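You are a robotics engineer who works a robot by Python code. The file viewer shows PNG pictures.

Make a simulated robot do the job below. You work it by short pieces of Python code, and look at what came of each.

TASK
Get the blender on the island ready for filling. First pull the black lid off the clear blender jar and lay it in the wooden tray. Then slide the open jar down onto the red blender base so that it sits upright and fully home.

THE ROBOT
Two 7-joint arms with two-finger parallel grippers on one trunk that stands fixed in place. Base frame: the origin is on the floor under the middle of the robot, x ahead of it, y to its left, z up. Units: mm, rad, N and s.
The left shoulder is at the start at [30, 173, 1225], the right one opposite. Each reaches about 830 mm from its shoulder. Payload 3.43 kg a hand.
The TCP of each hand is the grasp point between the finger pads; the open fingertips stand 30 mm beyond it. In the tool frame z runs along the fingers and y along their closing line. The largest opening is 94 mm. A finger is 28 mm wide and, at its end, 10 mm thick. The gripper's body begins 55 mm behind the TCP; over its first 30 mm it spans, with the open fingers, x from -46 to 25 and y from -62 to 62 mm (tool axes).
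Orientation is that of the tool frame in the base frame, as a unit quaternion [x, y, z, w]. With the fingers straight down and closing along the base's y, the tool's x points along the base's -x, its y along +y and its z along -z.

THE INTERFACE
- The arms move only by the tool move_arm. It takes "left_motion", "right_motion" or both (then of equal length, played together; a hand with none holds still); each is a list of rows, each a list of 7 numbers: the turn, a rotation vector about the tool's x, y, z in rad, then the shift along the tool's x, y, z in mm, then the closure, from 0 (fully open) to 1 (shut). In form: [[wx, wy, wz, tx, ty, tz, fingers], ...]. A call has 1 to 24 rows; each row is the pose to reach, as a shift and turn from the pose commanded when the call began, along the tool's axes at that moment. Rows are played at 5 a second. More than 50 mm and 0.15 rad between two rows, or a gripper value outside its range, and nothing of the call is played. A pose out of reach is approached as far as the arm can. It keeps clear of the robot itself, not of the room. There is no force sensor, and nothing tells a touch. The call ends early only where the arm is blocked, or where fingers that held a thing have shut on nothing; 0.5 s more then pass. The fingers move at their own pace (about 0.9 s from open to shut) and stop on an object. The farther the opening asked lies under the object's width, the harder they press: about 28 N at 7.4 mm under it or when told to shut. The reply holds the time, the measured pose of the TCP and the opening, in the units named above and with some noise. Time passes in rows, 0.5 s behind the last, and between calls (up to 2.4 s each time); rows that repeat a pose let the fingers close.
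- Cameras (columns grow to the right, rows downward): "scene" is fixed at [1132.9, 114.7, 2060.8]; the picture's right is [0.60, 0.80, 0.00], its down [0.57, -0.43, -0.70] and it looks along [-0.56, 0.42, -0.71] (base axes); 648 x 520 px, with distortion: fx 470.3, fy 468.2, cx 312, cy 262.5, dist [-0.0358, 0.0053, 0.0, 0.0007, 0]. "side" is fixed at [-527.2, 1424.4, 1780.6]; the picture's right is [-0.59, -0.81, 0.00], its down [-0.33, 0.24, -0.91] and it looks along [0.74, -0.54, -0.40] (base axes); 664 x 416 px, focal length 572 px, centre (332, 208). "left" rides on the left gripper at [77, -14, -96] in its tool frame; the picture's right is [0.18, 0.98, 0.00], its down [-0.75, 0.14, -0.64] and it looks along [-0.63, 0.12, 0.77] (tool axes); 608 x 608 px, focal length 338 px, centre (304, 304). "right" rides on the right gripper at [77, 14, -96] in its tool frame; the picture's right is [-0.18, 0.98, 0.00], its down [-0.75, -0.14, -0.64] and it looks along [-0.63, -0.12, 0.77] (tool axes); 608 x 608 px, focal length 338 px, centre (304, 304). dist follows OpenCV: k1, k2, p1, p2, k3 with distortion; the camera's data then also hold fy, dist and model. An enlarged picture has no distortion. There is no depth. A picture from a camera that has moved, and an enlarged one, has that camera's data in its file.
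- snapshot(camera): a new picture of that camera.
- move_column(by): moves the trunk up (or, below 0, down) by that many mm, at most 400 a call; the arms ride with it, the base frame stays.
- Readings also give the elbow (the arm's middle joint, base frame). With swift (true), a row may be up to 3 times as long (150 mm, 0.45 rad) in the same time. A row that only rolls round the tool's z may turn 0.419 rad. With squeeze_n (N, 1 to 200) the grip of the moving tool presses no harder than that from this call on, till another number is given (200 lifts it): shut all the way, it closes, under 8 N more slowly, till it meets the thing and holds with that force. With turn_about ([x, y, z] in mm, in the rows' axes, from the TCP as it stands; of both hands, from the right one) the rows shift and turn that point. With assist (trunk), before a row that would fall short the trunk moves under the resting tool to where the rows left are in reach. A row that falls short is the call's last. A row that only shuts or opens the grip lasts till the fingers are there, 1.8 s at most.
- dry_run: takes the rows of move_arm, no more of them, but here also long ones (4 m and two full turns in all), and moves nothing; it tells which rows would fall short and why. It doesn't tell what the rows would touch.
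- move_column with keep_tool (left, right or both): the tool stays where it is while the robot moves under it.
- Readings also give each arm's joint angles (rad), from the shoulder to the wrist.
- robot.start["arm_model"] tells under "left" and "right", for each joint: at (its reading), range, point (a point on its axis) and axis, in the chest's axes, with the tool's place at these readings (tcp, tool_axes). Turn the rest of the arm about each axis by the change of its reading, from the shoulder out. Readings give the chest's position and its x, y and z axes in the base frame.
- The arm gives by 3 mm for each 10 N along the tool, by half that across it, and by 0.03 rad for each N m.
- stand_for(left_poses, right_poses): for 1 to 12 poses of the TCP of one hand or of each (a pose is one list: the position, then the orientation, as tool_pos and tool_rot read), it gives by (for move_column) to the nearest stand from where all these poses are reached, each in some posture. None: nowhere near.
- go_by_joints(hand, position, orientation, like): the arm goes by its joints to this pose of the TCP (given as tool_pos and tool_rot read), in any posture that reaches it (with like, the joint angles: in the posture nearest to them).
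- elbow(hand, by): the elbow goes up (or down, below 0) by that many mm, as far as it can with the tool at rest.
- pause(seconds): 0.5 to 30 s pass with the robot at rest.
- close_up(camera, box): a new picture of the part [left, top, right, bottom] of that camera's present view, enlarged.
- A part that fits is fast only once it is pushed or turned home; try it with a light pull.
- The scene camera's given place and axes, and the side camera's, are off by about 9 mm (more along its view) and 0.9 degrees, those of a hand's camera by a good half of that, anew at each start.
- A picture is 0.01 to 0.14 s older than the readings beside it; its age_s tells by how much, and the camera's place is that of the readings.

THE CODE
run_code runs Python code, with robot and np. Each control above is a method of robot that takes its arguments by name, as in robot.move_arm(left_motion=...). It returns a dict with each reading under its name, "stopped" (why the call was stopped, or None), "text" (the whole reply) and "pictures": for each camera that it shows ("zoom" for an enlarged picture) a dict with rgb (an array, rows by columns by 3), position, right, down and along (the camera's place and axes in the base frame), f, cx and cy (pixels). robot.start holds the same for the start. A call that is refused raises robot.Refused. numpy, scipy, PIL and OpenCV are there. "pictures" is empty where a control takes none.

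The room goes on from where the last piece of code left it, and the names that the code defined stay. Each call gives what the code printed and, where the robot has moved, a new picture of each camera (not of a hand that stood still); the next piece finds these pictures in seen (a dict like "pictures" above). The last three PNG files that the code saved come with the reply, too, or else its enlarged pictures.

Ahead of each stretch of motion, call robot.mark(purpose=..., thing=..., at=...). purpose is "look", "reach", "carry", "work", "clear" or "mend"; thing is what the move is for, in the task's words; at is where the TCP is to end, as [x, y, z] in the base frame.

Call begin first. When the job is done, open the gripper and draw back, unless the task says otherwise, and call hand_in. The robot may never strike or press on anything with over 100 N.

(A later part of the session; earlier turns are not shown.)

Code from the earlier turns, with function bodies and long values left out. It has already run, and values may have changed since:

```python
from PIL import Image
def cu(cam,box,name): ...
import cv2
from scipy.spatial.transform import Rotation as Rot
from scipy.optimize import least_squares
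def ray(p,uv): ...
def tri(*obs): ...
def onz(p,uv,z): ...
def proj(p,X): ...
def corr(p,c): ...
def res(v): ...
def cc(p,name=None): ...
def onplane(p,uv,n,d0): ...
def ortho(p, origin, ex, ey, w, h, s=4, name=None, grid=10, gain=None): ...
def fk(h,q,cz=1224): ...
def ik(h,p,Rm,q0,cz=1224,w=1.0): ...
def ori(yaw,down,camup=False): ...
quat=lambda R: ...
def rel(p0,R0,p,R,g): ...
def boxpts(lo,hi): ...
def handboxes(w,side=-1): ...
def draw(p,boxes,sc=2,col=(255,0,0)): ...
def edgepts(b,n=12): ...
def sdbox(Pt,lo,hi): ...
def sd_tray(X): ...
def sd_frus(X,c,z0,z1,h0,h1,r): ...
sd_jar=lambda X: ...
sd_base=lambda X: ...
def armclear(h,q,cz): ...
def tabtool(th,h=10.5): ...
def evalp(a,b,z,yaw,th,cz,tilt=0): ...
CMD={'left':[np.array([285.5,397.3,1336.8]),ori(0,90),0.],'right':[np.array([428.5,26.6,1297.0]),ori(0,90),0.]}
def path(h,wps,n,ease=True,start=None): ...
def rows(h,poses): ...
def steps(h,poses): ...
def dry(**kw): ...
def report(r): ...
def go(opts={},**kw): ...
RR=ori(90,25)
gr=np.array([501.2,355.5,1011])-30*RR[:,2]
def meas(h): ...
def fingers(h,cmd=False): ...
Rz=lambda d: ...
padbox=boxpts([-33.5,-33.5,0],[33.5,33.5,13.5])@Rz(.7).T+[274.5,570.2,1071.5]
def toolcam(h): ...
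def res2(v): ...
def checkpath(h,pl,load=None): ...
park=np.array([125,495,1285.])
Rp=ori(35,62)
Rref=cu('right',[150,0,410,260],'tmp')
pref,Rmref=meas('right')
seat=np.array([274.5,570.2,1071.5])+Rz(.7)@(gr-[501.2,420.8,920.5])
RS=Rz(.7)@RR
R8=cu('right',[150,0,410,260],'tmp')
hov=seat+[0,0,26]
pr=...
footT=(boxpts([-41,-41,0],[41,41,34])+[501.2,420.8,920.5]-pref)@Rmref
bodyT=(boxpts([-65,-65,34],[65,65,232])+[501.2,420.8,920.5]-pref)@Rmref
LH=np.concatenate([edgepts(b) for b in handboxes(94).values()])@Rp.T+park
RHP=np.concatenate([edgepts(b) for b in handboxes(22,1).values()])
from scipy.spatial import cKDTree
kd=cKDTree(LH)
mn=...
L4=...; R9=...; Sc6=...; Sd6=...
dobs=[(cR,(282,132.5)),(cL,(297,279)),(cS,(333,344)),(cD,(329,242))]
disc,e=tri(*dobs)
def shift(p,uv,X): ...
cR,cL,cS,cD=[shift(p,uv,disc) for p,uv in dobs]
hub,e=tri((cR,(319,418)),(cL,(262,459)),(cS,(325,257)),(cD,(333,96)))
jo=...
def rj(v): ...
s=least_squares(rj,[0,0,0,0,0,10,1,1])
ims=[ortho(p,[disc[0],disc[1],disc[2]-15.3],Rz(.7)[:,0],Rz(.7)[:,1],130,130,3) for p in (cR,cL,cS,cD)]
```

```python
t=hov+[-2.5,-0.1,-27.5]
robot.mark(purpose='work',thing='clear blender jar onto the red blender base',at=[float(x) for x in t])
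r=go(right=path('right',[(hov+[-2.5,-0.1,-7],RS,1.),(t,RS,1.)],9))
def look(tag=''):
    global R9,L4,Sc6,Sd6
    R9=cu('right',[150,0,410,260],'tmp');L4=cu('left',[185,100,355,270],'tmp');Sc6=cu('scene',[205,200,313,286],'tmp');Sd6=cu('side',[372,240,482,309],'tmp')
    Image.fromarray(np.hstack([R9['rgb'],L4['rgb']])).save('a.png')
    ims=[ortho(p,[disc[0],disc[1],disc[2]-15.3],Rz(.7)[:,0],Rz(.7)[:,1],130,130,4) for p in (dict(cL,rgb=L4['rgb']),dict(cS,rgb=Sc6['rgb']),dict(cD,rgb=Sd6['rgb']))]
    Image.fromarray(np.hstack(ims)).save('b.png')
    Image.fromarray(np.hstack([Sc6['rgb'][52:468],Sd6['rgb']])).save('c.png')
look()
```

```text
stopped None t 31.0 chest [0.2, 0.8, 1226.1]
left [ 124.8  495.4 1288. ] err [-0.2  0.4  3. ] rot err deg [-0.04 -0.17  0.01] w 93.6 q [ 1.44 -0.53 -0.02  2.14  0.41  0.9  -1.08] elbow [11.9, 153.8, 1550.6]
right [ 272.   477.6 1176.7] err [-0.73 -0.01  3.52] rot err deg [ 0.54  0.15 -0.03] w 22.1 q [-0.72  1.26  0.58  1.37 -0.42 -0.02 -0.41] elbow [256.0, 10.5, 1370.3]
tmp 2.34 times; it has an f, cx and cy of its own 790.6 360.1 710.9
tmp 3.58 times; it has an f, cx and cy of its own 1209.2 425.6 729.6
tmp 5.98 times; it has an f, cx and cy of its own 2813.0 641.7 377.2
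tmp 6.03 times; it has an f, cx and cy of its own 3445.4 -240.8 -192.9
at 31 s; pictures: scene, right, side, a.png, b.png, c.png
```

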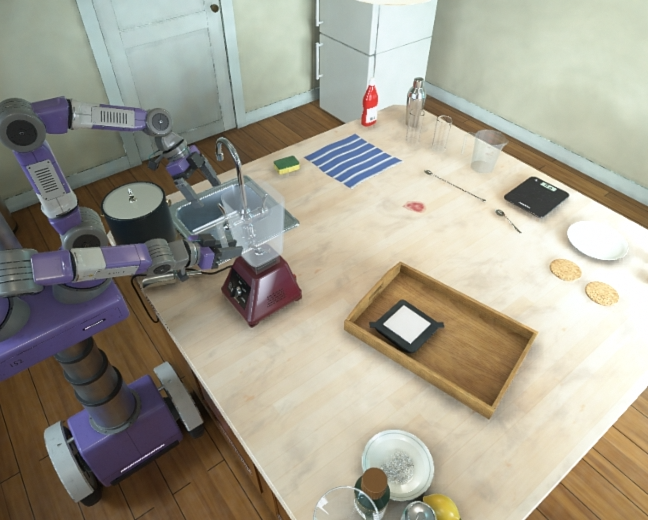

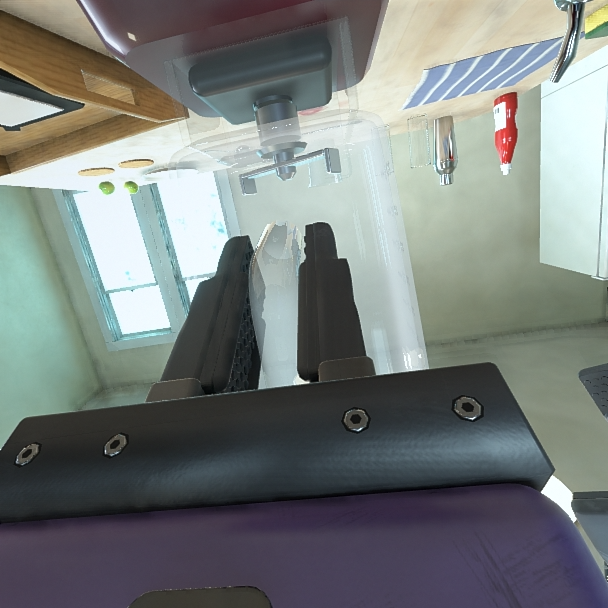

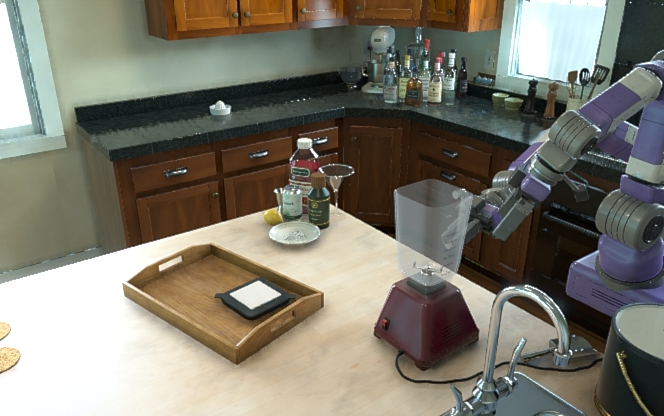

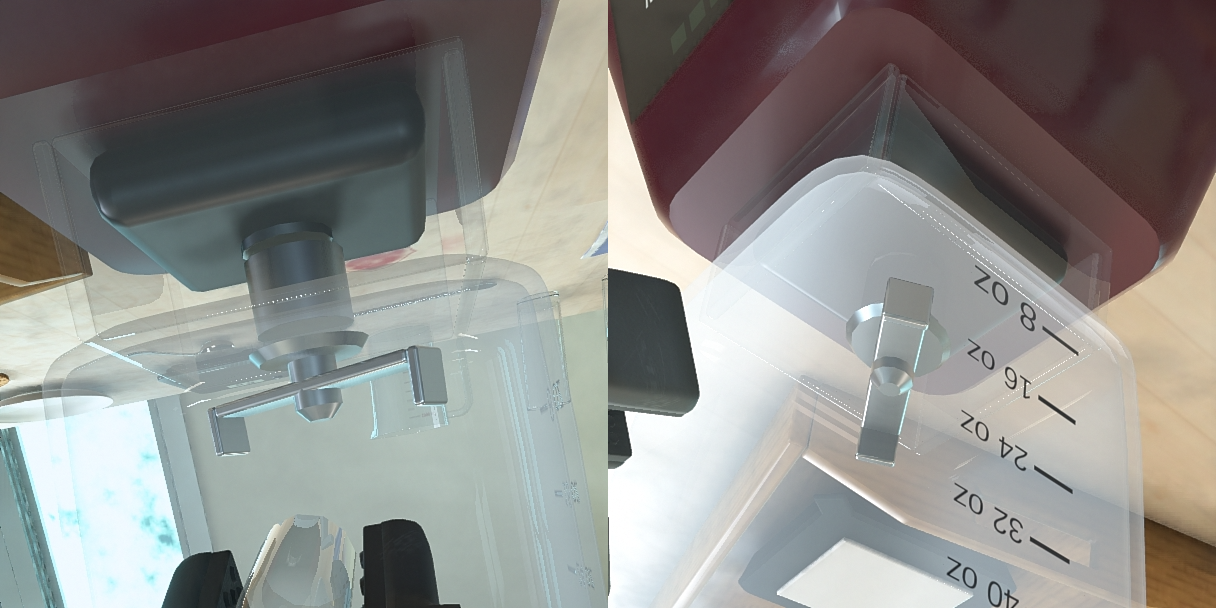

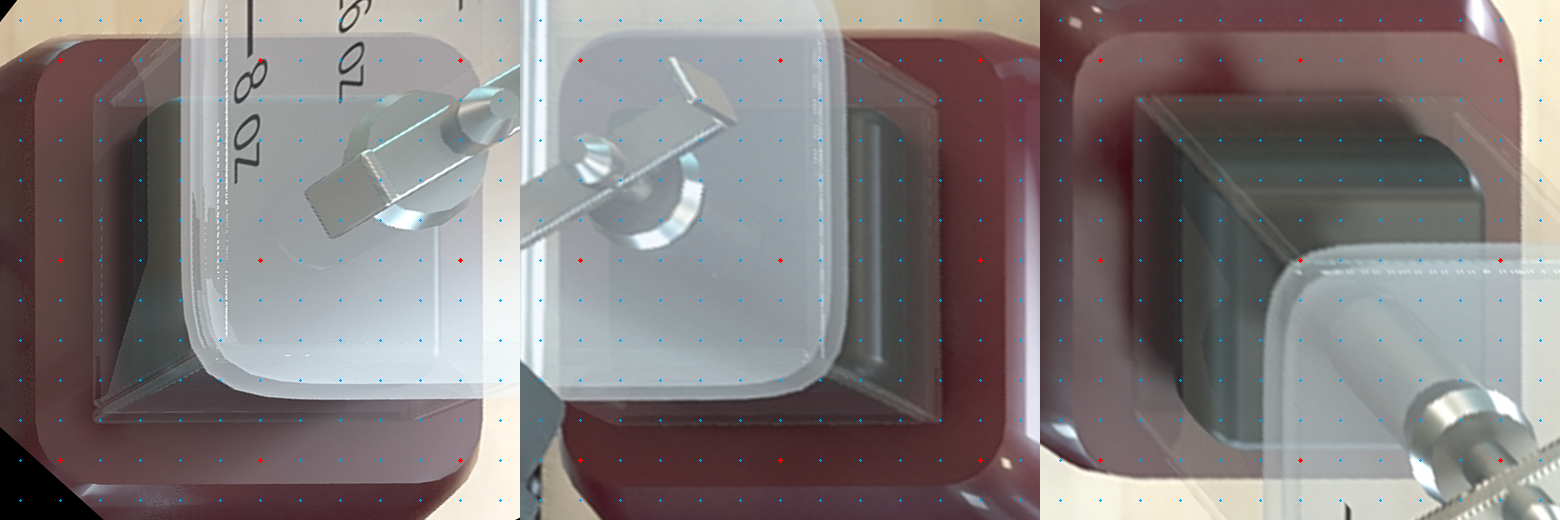

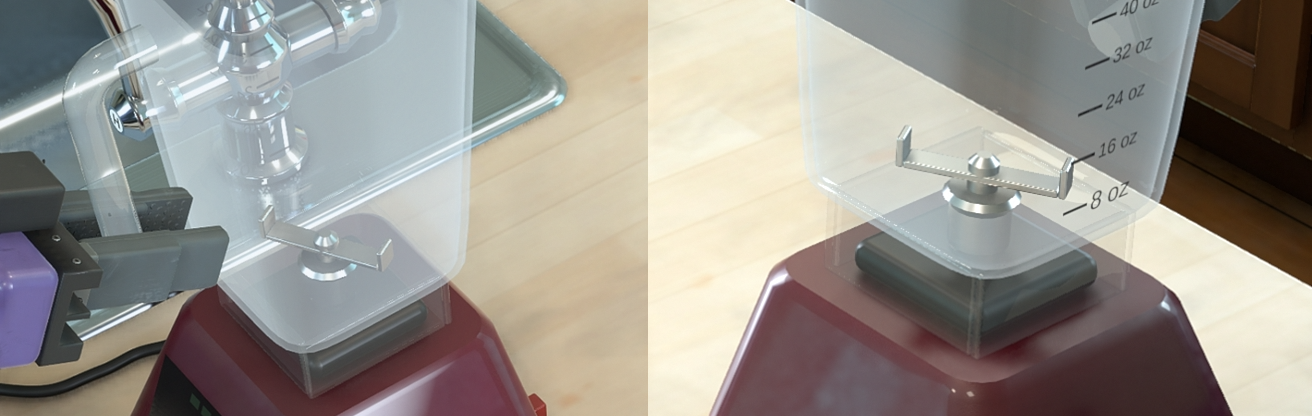

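```python
seatpics=(R9,L4,Sc6,Sd6)
t0=CMD['right'][0].copy()
t=t0+[0.4,0,-3]
RP=Rz(.7)@ori(90,25.9)
robot.mark(purpose='work',thing='clear blender jar, pressed home on the red blender base',at=[float(x) for x in t])
r=go(right=path('right',[(t,RP,1.)],3))
look()
def track(a,b,uv,h=22,s=25):
    u,v=uv;ga,gb=[cv2.cvtColor(np.ascontiguousarray(x['rgb']),cv2.COLOR_RGB2GRAY) for x in(a,b)]
    m=cv2.matchTemplate(gb[v-h-s:v+h+s,u-h-s:u+h+s],ga[v-h:v+h,u-h:u+h],cv2.TM_CCOEFF_NORMED)
    m2=cv2.resize(m,None,fx=8,fy=8,interpolation=cv2.INTER_CUBIC);j,i=np.unravel_index(m2.argmax(),m2.shape)
    return np.array([(i+.5)/8-.5-s,(j+.5)/8-.5-s])
HUV=[(319,405),(283,376),(327,294),(336,165)]
def moved():
    d=[track(a,b,uv) for a,b,uv in zip(seatpics,(R9,L4,Sc6,Sd6),HUV)]
    X0=tri(*zip((cL,cS,cD),HUV[1:]))[0];X1=tri(*zip((cL,cS,cD),[np.array(u)+x for u,x in zip(HUV[1:],d[1:])]))[0]
    print('px',d,'jar moved',X1-X0)
moved()
```

```text
stopped None t 31.9 chest [1.3, -0.7, 1224.5]
left [ 125.9  494.8 1287. ] err [ 0.9 -0.2  2. ] rot err deg [ 0.04 -0.15  0.14] w 93.6 q [ 1.44 -0.53 -0.02  2.14  0.41  0.9  -1.08] elbow [11.9, 153.8, 1550.6]
right [ 272.   477.9 1176.8] err [-1.13  0.29  6.62] rot err deg [ 1.3   0.11 -0.25] w 22.0 q [-0.72  1.26  0.58  1.36 -0.41 -0.01 -0.41] elbow [253.7, 10.8, 1368.8]
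tmp 2.34 times; it has an f, cx and cy of its own 790.6 360.1 710.9
tmp 3.58 times; it has an f, cx and cy of its own 1209.2 425.6 729.6
tmp 5.98 times; it has an f, cx and cy of its own 2813.0 641.7 377.2
tmp 6.03 times; it has an f, cx and cy of its own 3445.4 -240.8 -192.9
px [array([0.06, 0.06]), array([1.19, 0.69]), array([0.31, 0.06]), array([-0.31,  0.69])] jar moved [-0.06  0.28 -0.11]
at 32 s; pictures: scene, side, a.png, b.png, c.png
```

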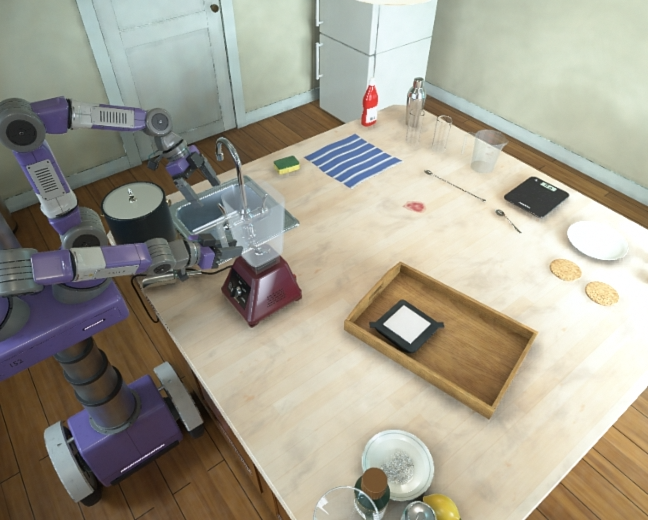

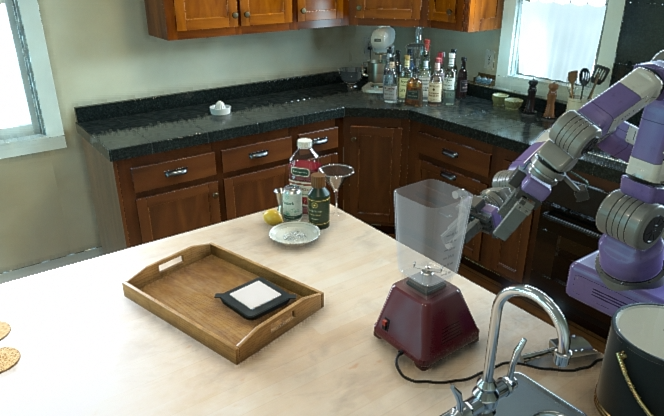

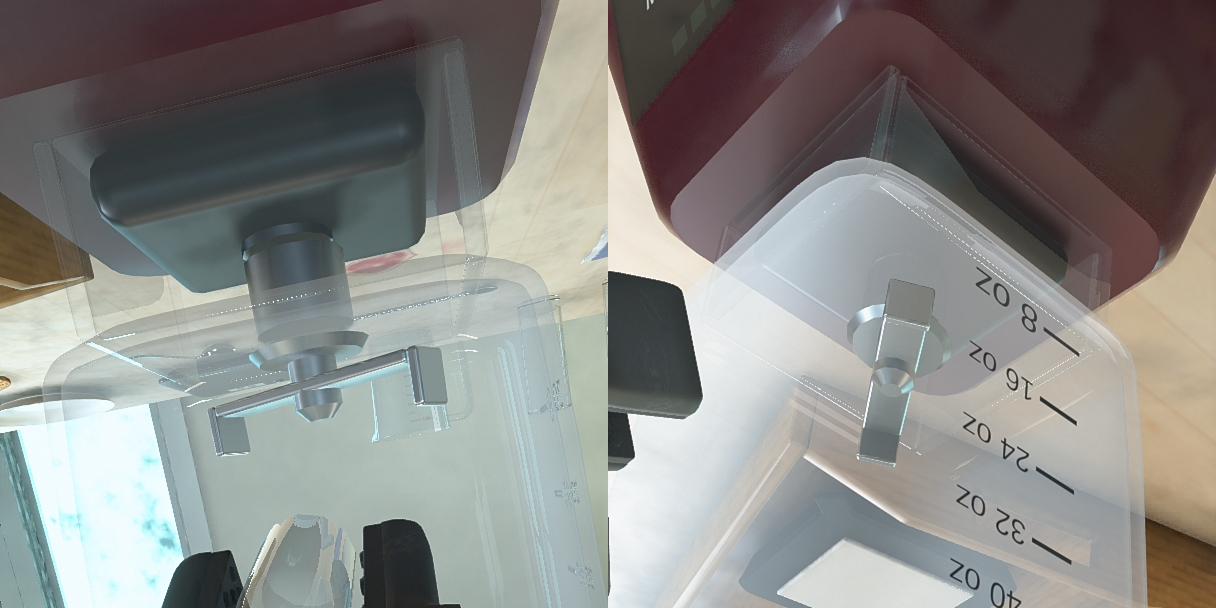

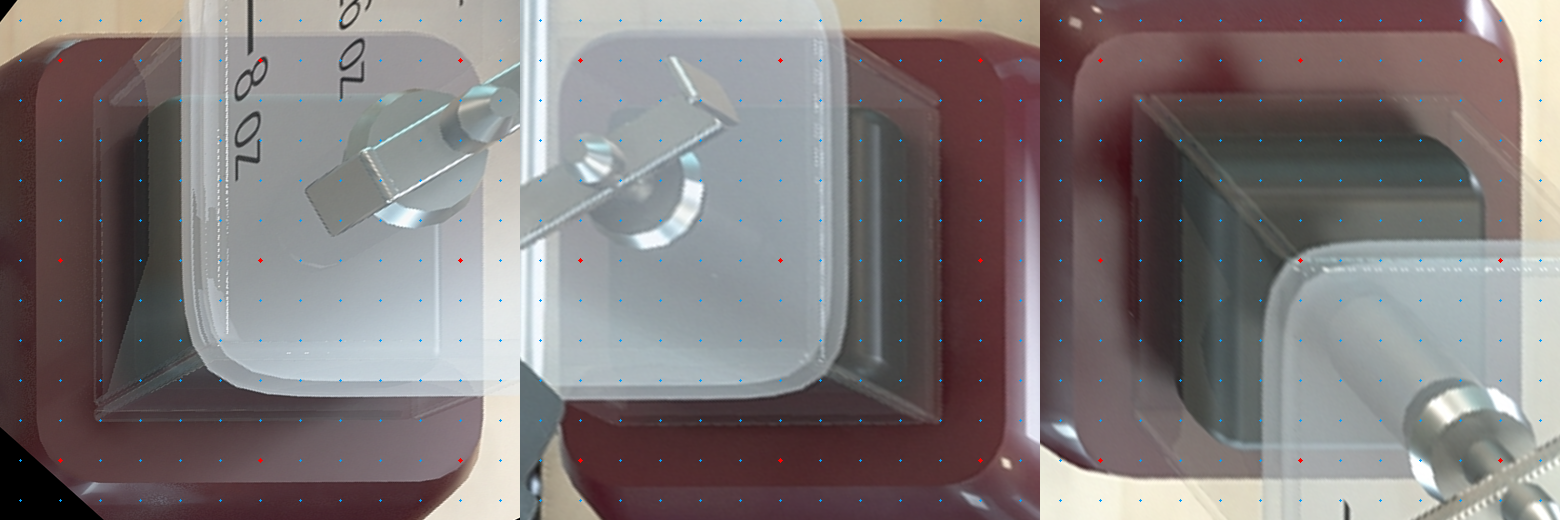

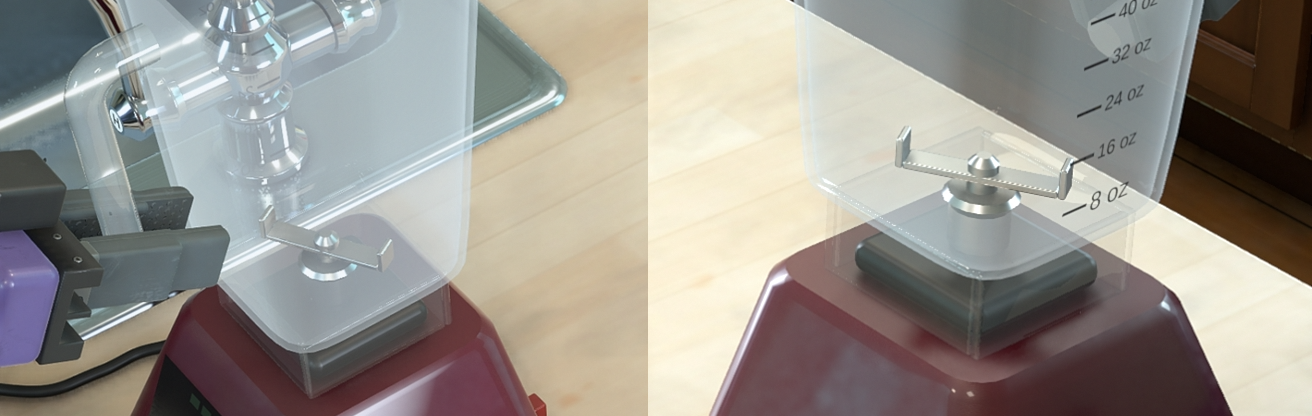

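```python
seatpics=(R9,L4,Sc6,Sd6)
t=np.array([272.6,477.6,1179.5])
robot.mark(purpose='work',thing='clear blender jar, light pull to check its seat',at=[float(x) for x in t])
r=go(right=path('right',[(t,Rz(.6)@ori(90,24.6),1.)],3))
look();moved()
```

```text
stopped None t 32.8 chest [1.0, 0.6, 1224.8]
left [ 125.4  495.9 1287.4] err [0.4 0.9 2.4] rot err deg [-0.16 -0.06 -0.15] w 93.6 q [ 1.44 -0.52 -0.02  2.14  0.41  0.9  -1.08] elbow [12.1, 151.8, 1548.6]
right [ 273.1  477.9 1179.9] err [0.5 0.3 0.4] rot err deg [-0.29  0.21  0.12] w 21.9 q [-0.72  1.25  0.58  1.36 -0.41 -0.01 -0.41] elbow [252.9, 10.6, 1371.3]
tmp 2.34 times; it has an f, cx and cy of its own 790.6 360.1 710.9
tmp 3.58 times; it has an f, cx and cy of its own 1209.2 425.6 729.6
tmp 5.98 times; it has an f, cx and cy of its own 2813.0 641.7 377.2
tmp 6.03 times; it has an f, cx and cy of its own 3445.4 -240.8 -192.9
px [array([0.31, 0.31]), array([-3.44,  4.19]), array([-0.31, -2.31]), array([ 0.69, -4.19])] jar moved [ 0.27 -0.4   1.69]
at 33 s; pictures: scene, side, a.png, b.png, c.png
```

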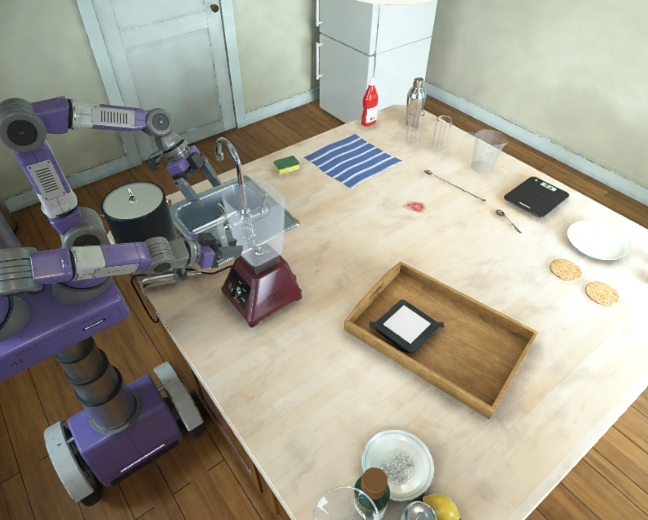

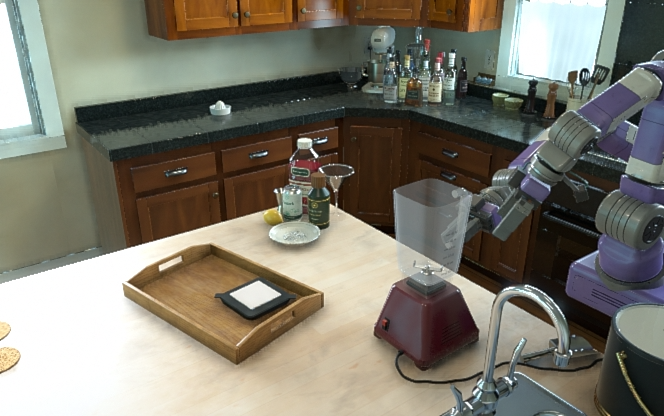

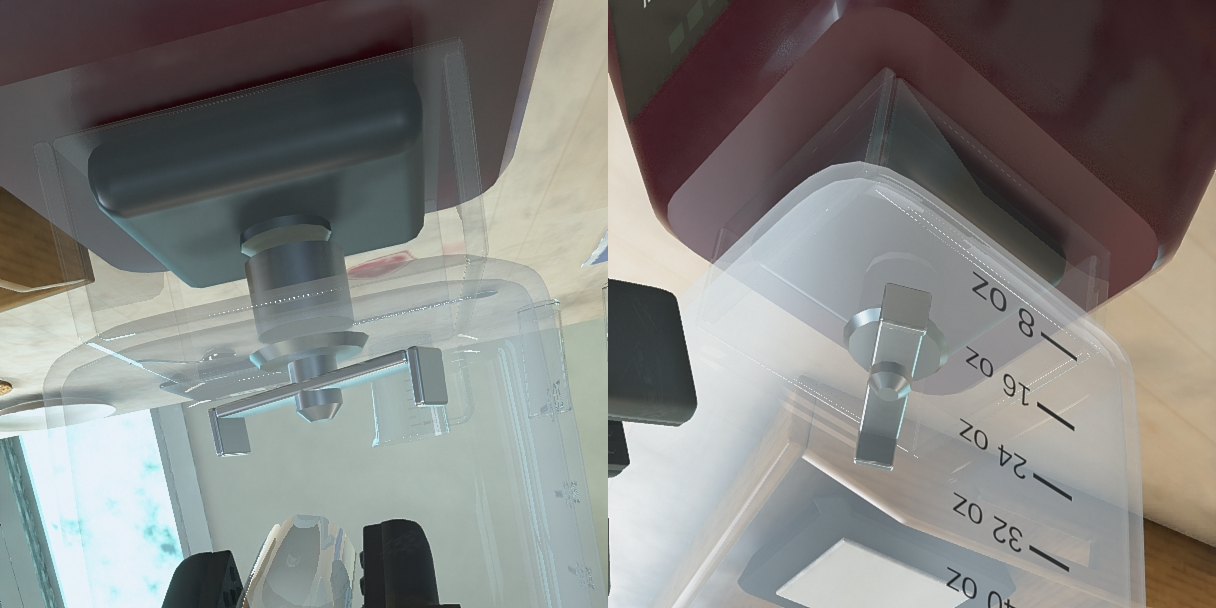

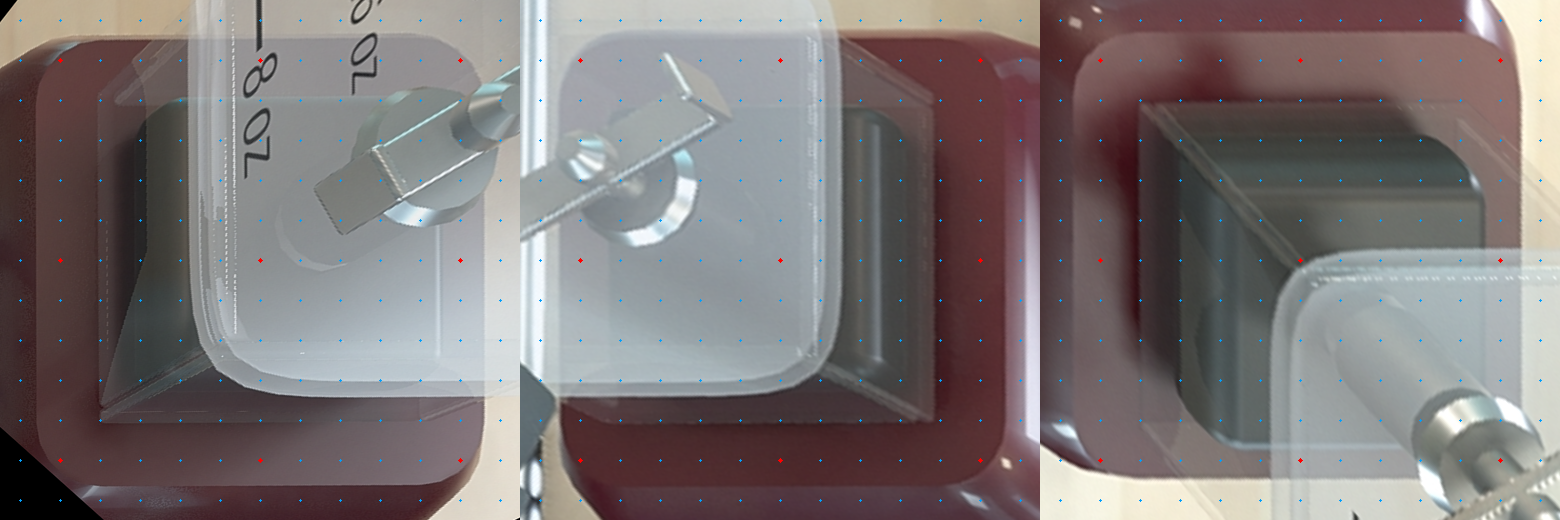

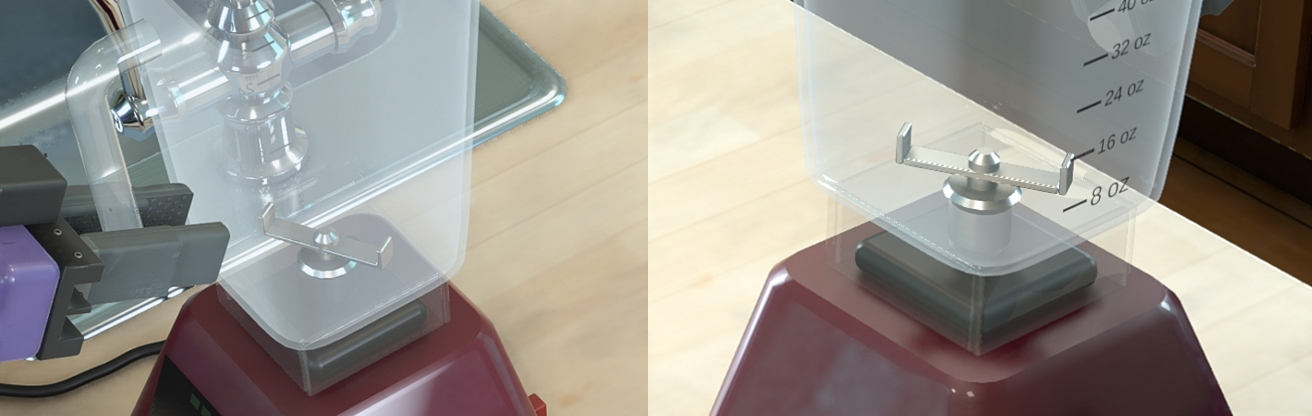

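```python
t=np.array([273.0,477.6,1214.])
robot.mark(purpose='work',thing='clear blender jar, lifted clear to be pressed home again',at=[float(x) for x in t])
RS2=Rz(.7)@ori(90,24.8)
r=go(right=path('right',[(t,RS2,1.)],6))
look();print(track(seatpics[0],R9,HUV[0]))
```

```text
stopped None t 34.3 chest [1.0, 0.6, 1224.8]
left [ 125.5  495.9 1287.3] err [0.5 0.9 2.3] rot err deg [-0.16 -0.06 -0.15] w 93.6 q [ 1.44 -0.52 -0.02  2.14  0.41  0.9  -1.08] elbow [12.1, 151.8, 1548.6]
right [ 273.9  478.4 1215. ] err [0.9 0.8 1. ] rot err deg [ 0.02  0.19 -0.1 ] w 21.9 q [-0.74  1.2   0.6   1.33 -0.39  0.06 -0.39] elbow [245.6, 8.4, 1388.0]
tmp 2.34 times; it has an f, cx and cy of its own 790.6 360.1 710.9
tmp 3.58 times; it has an f, cx and cy of its own 1209.2 425.6 729.6
tmp 5.98 times; it has an f, cx and cy of its own 2813.0 641.7 377.2
tmp 6.03 times; it has an f, cx and cy of its own 3445.4 -240.8 -192.9
[0.31 0.06]
at 34 s; pictures: scene, right, side, a.png, b.png, c.png
```

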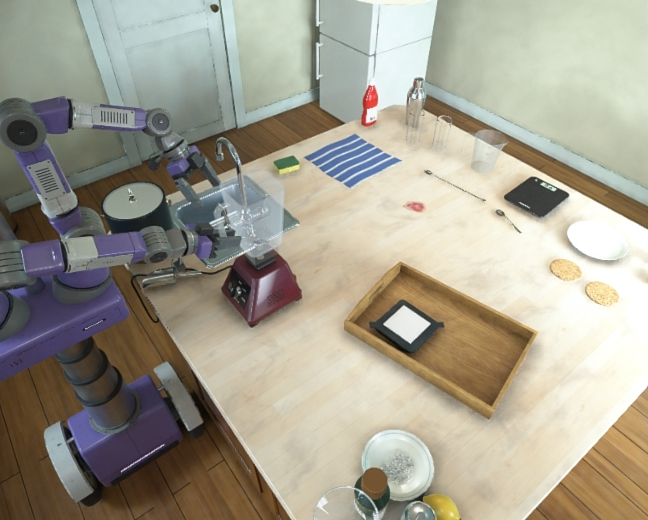

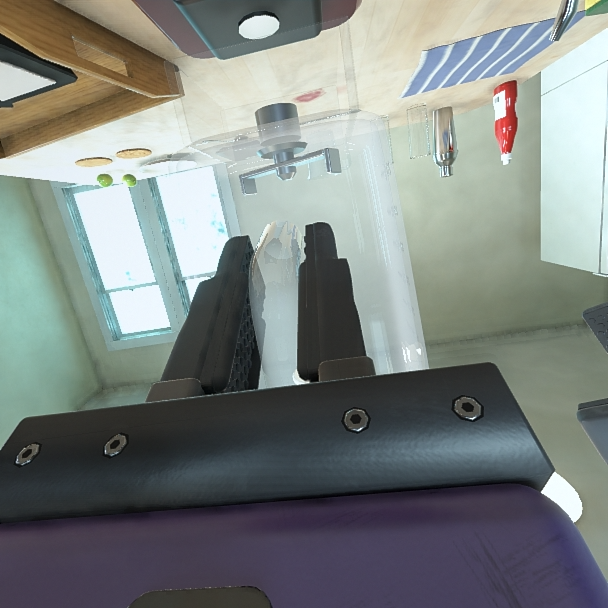

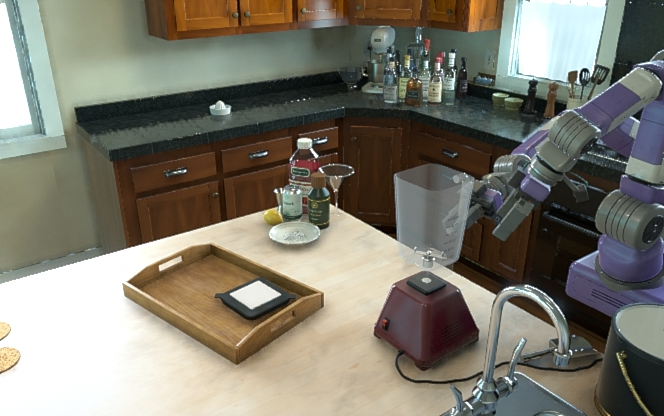

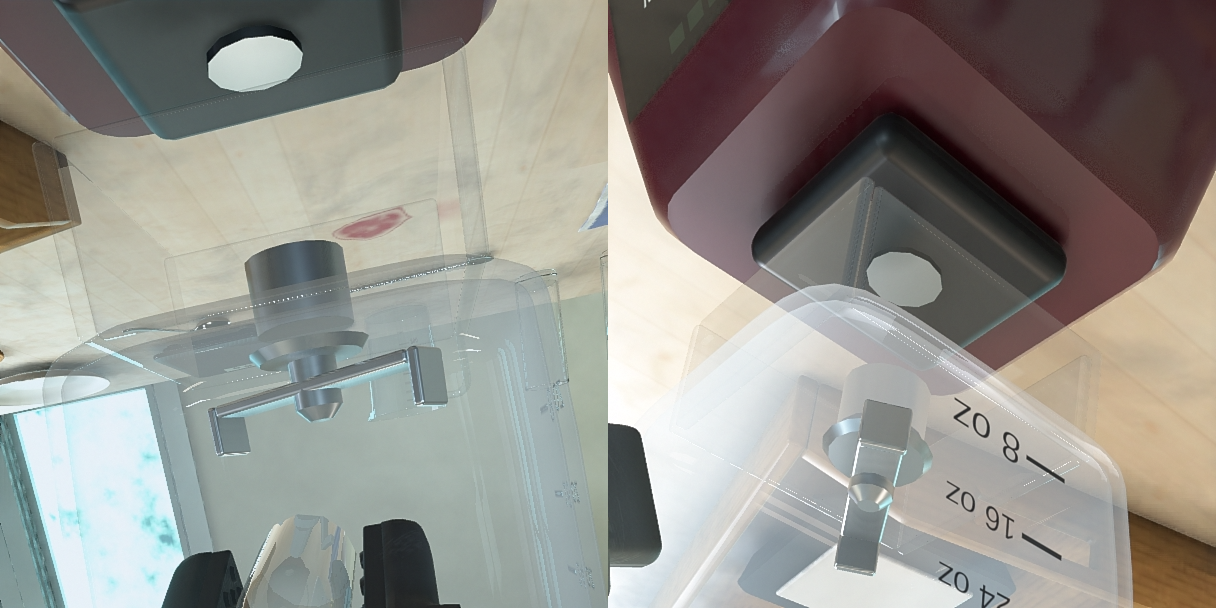

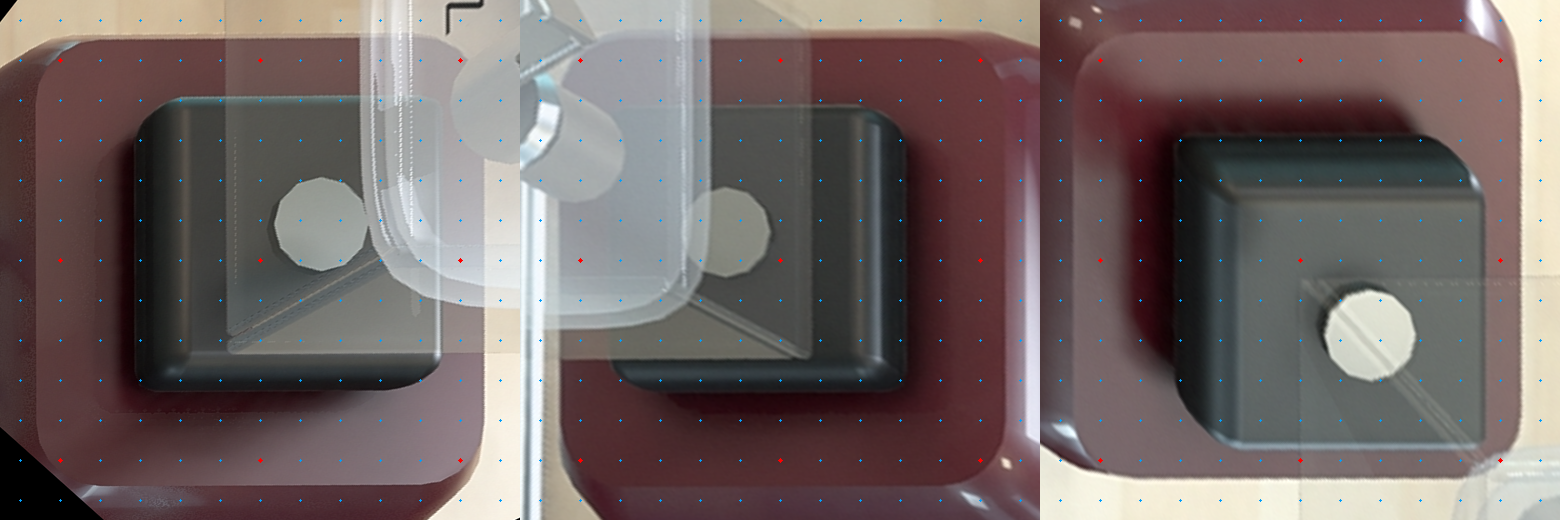

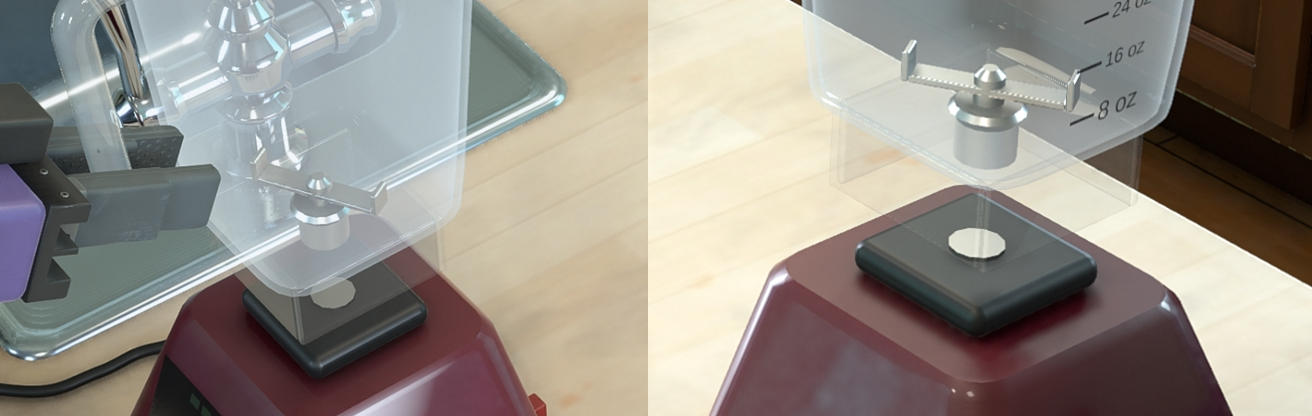

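```python
ts=np.array([273.6,477.6,1175.5]);t=ts+[0,0,-6.5]
robot.mark(purpose='work',thing='clear blender jar, slid down and pressed home on the red blender base',at=[float(x) for x in t])
pr=path('right',[(ts,RS,1.)],8)
pr+=path('right',[(t,Rz(.7)@ori(90,26.1),1.)],3,start=pr[-1])
r=go(right=pr)
look();moved()
```

```text
stopped None t 36.8 chest [0.4, -0.4, 1225.1]
left [ 125.2  495.3 1287.8] err [0.2 0.3 2.8] rot err deg [ 0.02 -0.27 -0.11] w 93.6 q [ 1.44 -0.52 -0.02  2.14  0.41  0.9  -1.08] elbow [12.1, 151.8, 1548.6]
right [ 272.9  477.2 1177.9] err [-0.7 -0.4  8.9] rot err deg [ 1.57  0.1  -0.07] w 22.0 q [-0.72  1.26  0.58  1.36 -0.42 -0.01 -0.41] elbow [255.9, 15.0, 1366.8]
tmp 2.34 times; it has an f, cx and cy of its own 790.6 360.1 710.9
tmp 3.58 times; it has an f, cx and cy of its own 1209.2 425.6 729.6
tmp 5.98 times; it has an f, cx and cy of its own 2813.0 641.7 377.2
tmp 6.03 times; it has an f, cx and cy of its own 3445.4 -240.8 -192.9
px [array([0.94, 0.81]), array([-1.56,  1.31]), array([0.81, 0.31]), array([-1.69, -0.44])] jar moved [0.65 0.13 0.06]
at 37 s; pictures: scene, right, side, a.png, b.png, c.png
```

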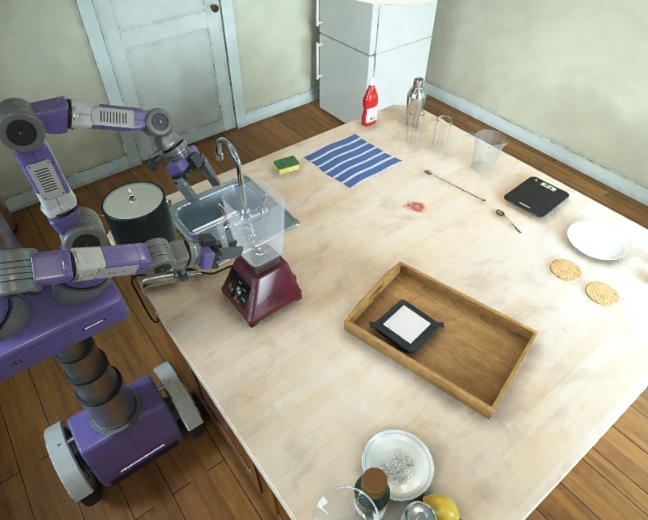

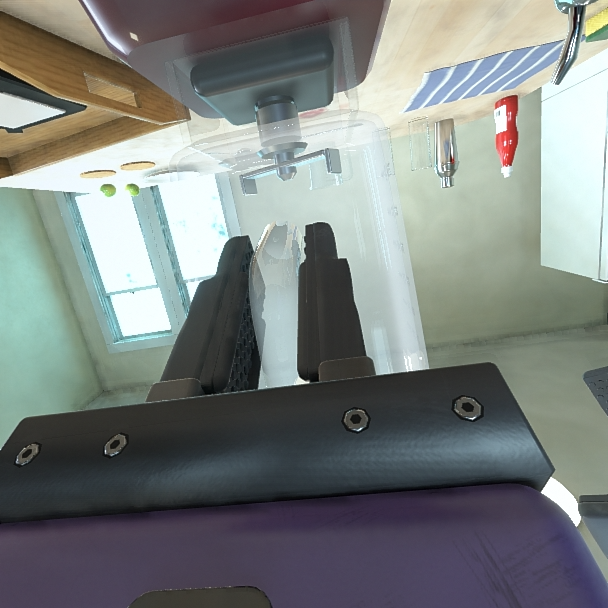

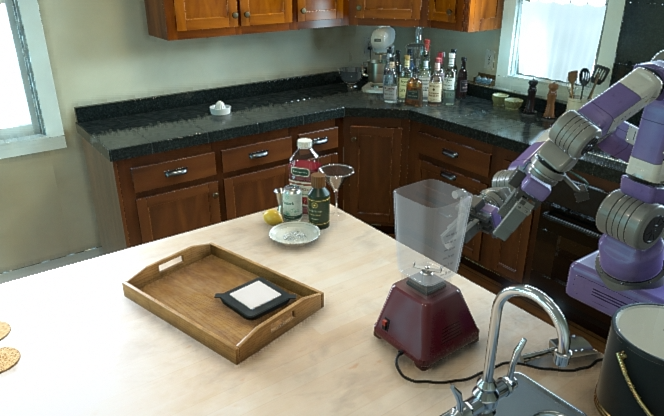

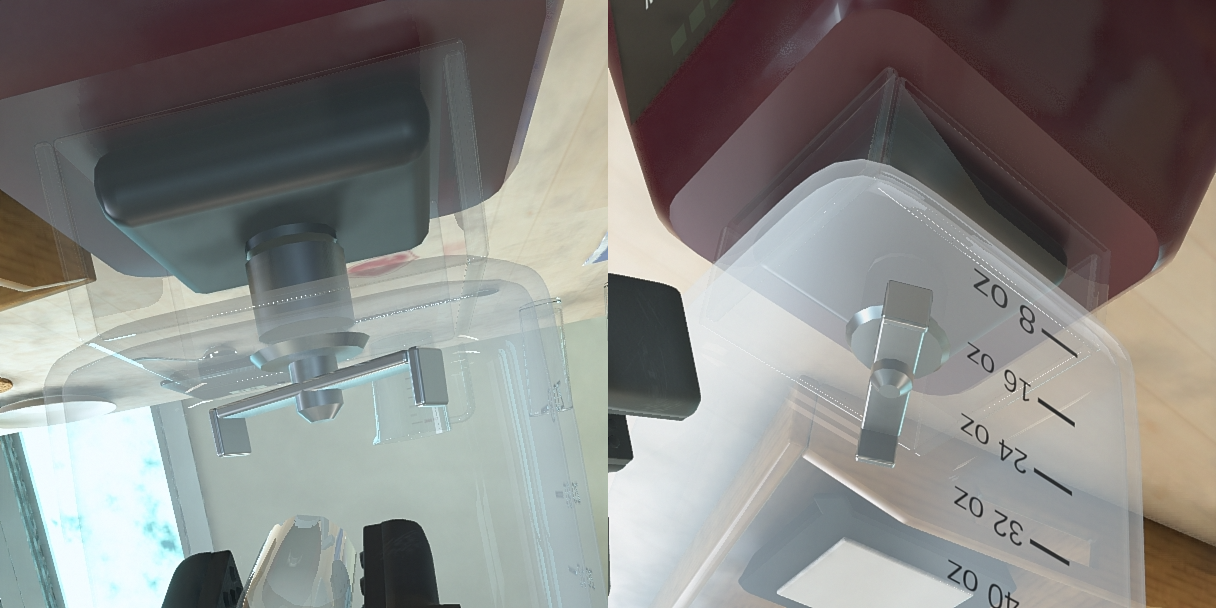

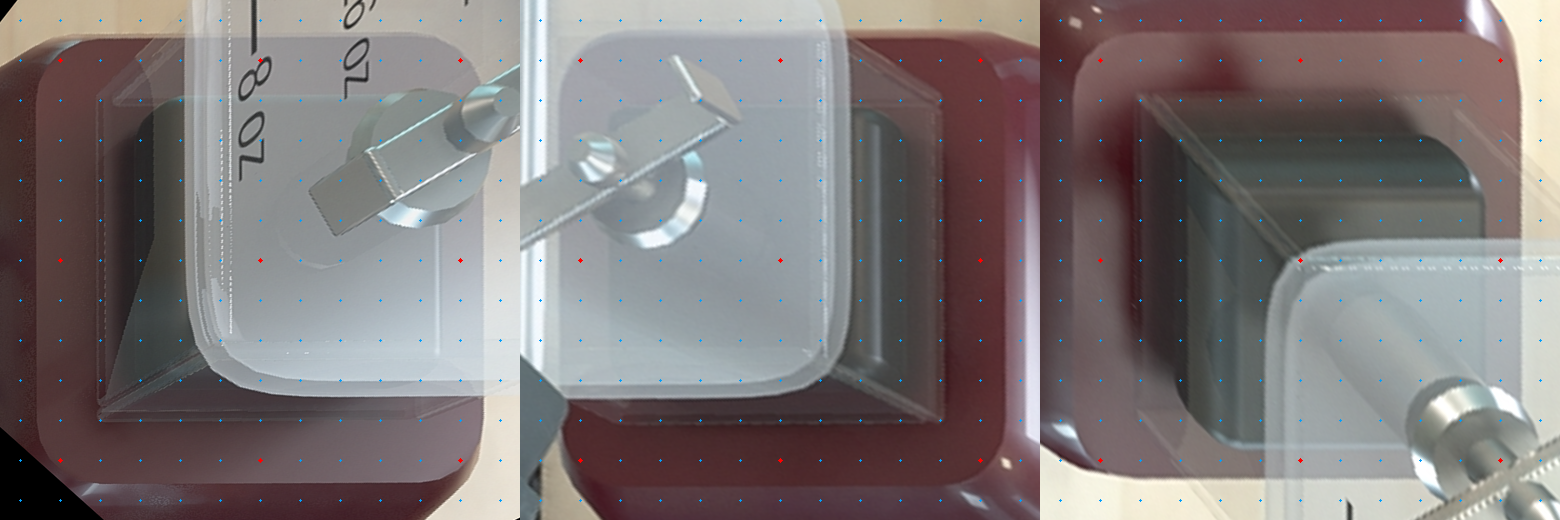

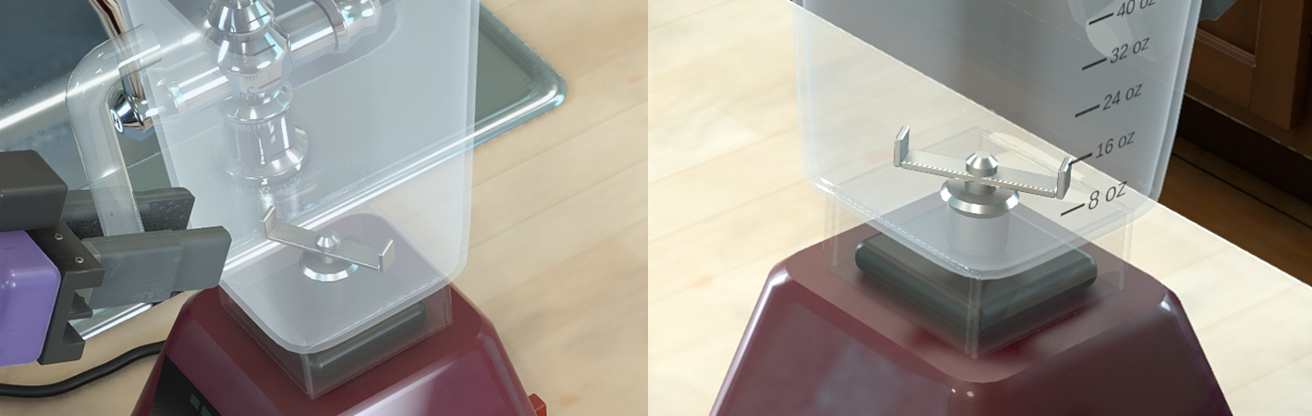

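```python
seatpics=(R9,L4,Sc6,Sd6)
tn=np.array([273.4,477.5,1176.2]);back=tn-125*RS[:,2]+[8,0,0]
pr=path('right',[(tn,RS,1.)],2)+[(tn,RS,.4)]
pr+=path('right',[(tn-65*RS[:,2],RS,.2),(back,RS,0.)],8,start=pr[-1])
dry(right=pr)
robot.mark(purpose='clear',thing='clear blender jar',at=[float(x) for x in back])
r=go(right=pr)
look();moved()
F1=cu('scene',[195,160,465,380],'tmp');F2=cu('side',[200,165,520,375],'tmp')
Image.fromarray(np.hstack([R9['rgb'],L4['rgb']])).save('a.png')
Image.fromarray(F1['rgb']).save('b.png');Image.fromarray(np.vstack([F2['rgb'],Sd6['rgb']])).save('c.png')
```

```text
right step (np.float64(21.0), np.float64(0.01))
every row is in reach
stopped None t 40.6 chest [0.5, -1.0, 1225.2]
left [ 125.8  494.9 1286.8] err [ 0.8 -0.1  1.8] rot err deg [-0.09 -0.3  -0.13] w 93.6 q [ 1.44 -0.52 -0.02  2.14  0.41  0.9  -1.08] elbow [12.1, 151.8, 1548.6]
right [ 283.3  363.8 1229.4] err [ 0.52 -0.42  0.37] rot err deg [-0.18  0.06  0.11] w 92.1 q [-0.45  0.94  0.69  1.78 -0.43 -0.04 -0.41] elbow [268.0, -96.8, 1429.7]
tmp 2.34 times; it has an f, cx and cy of its own 790.6 360.1 710.9
tmp 3.58 times; it has an f, cx and cy of its own 1209.2 425.6 729.6
tmp 5.98 times; it has an f, cx and cy of its own 2813.0 641.7 377.2
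tmp 6.03 times; it has an f, cx and cy of its own 3445.4 -240.8 -192.9
px [array([22.56, -4.19]), array([ 0.19, -0.19]), array([ 0.44, -0.31]), array([-0.31,  0.44])] jar moved [-0.02  0.18 -0.07]
tmp 2.34 times; it has an f, cx and cy of its own 1100.0 281.6 242.0
tmp 1.98 times; it has an f, cx and cy of its own 1132.1 276.5 85.2
at 41 s; pictures: scene, right, side, a.png, b.png, c.png
```

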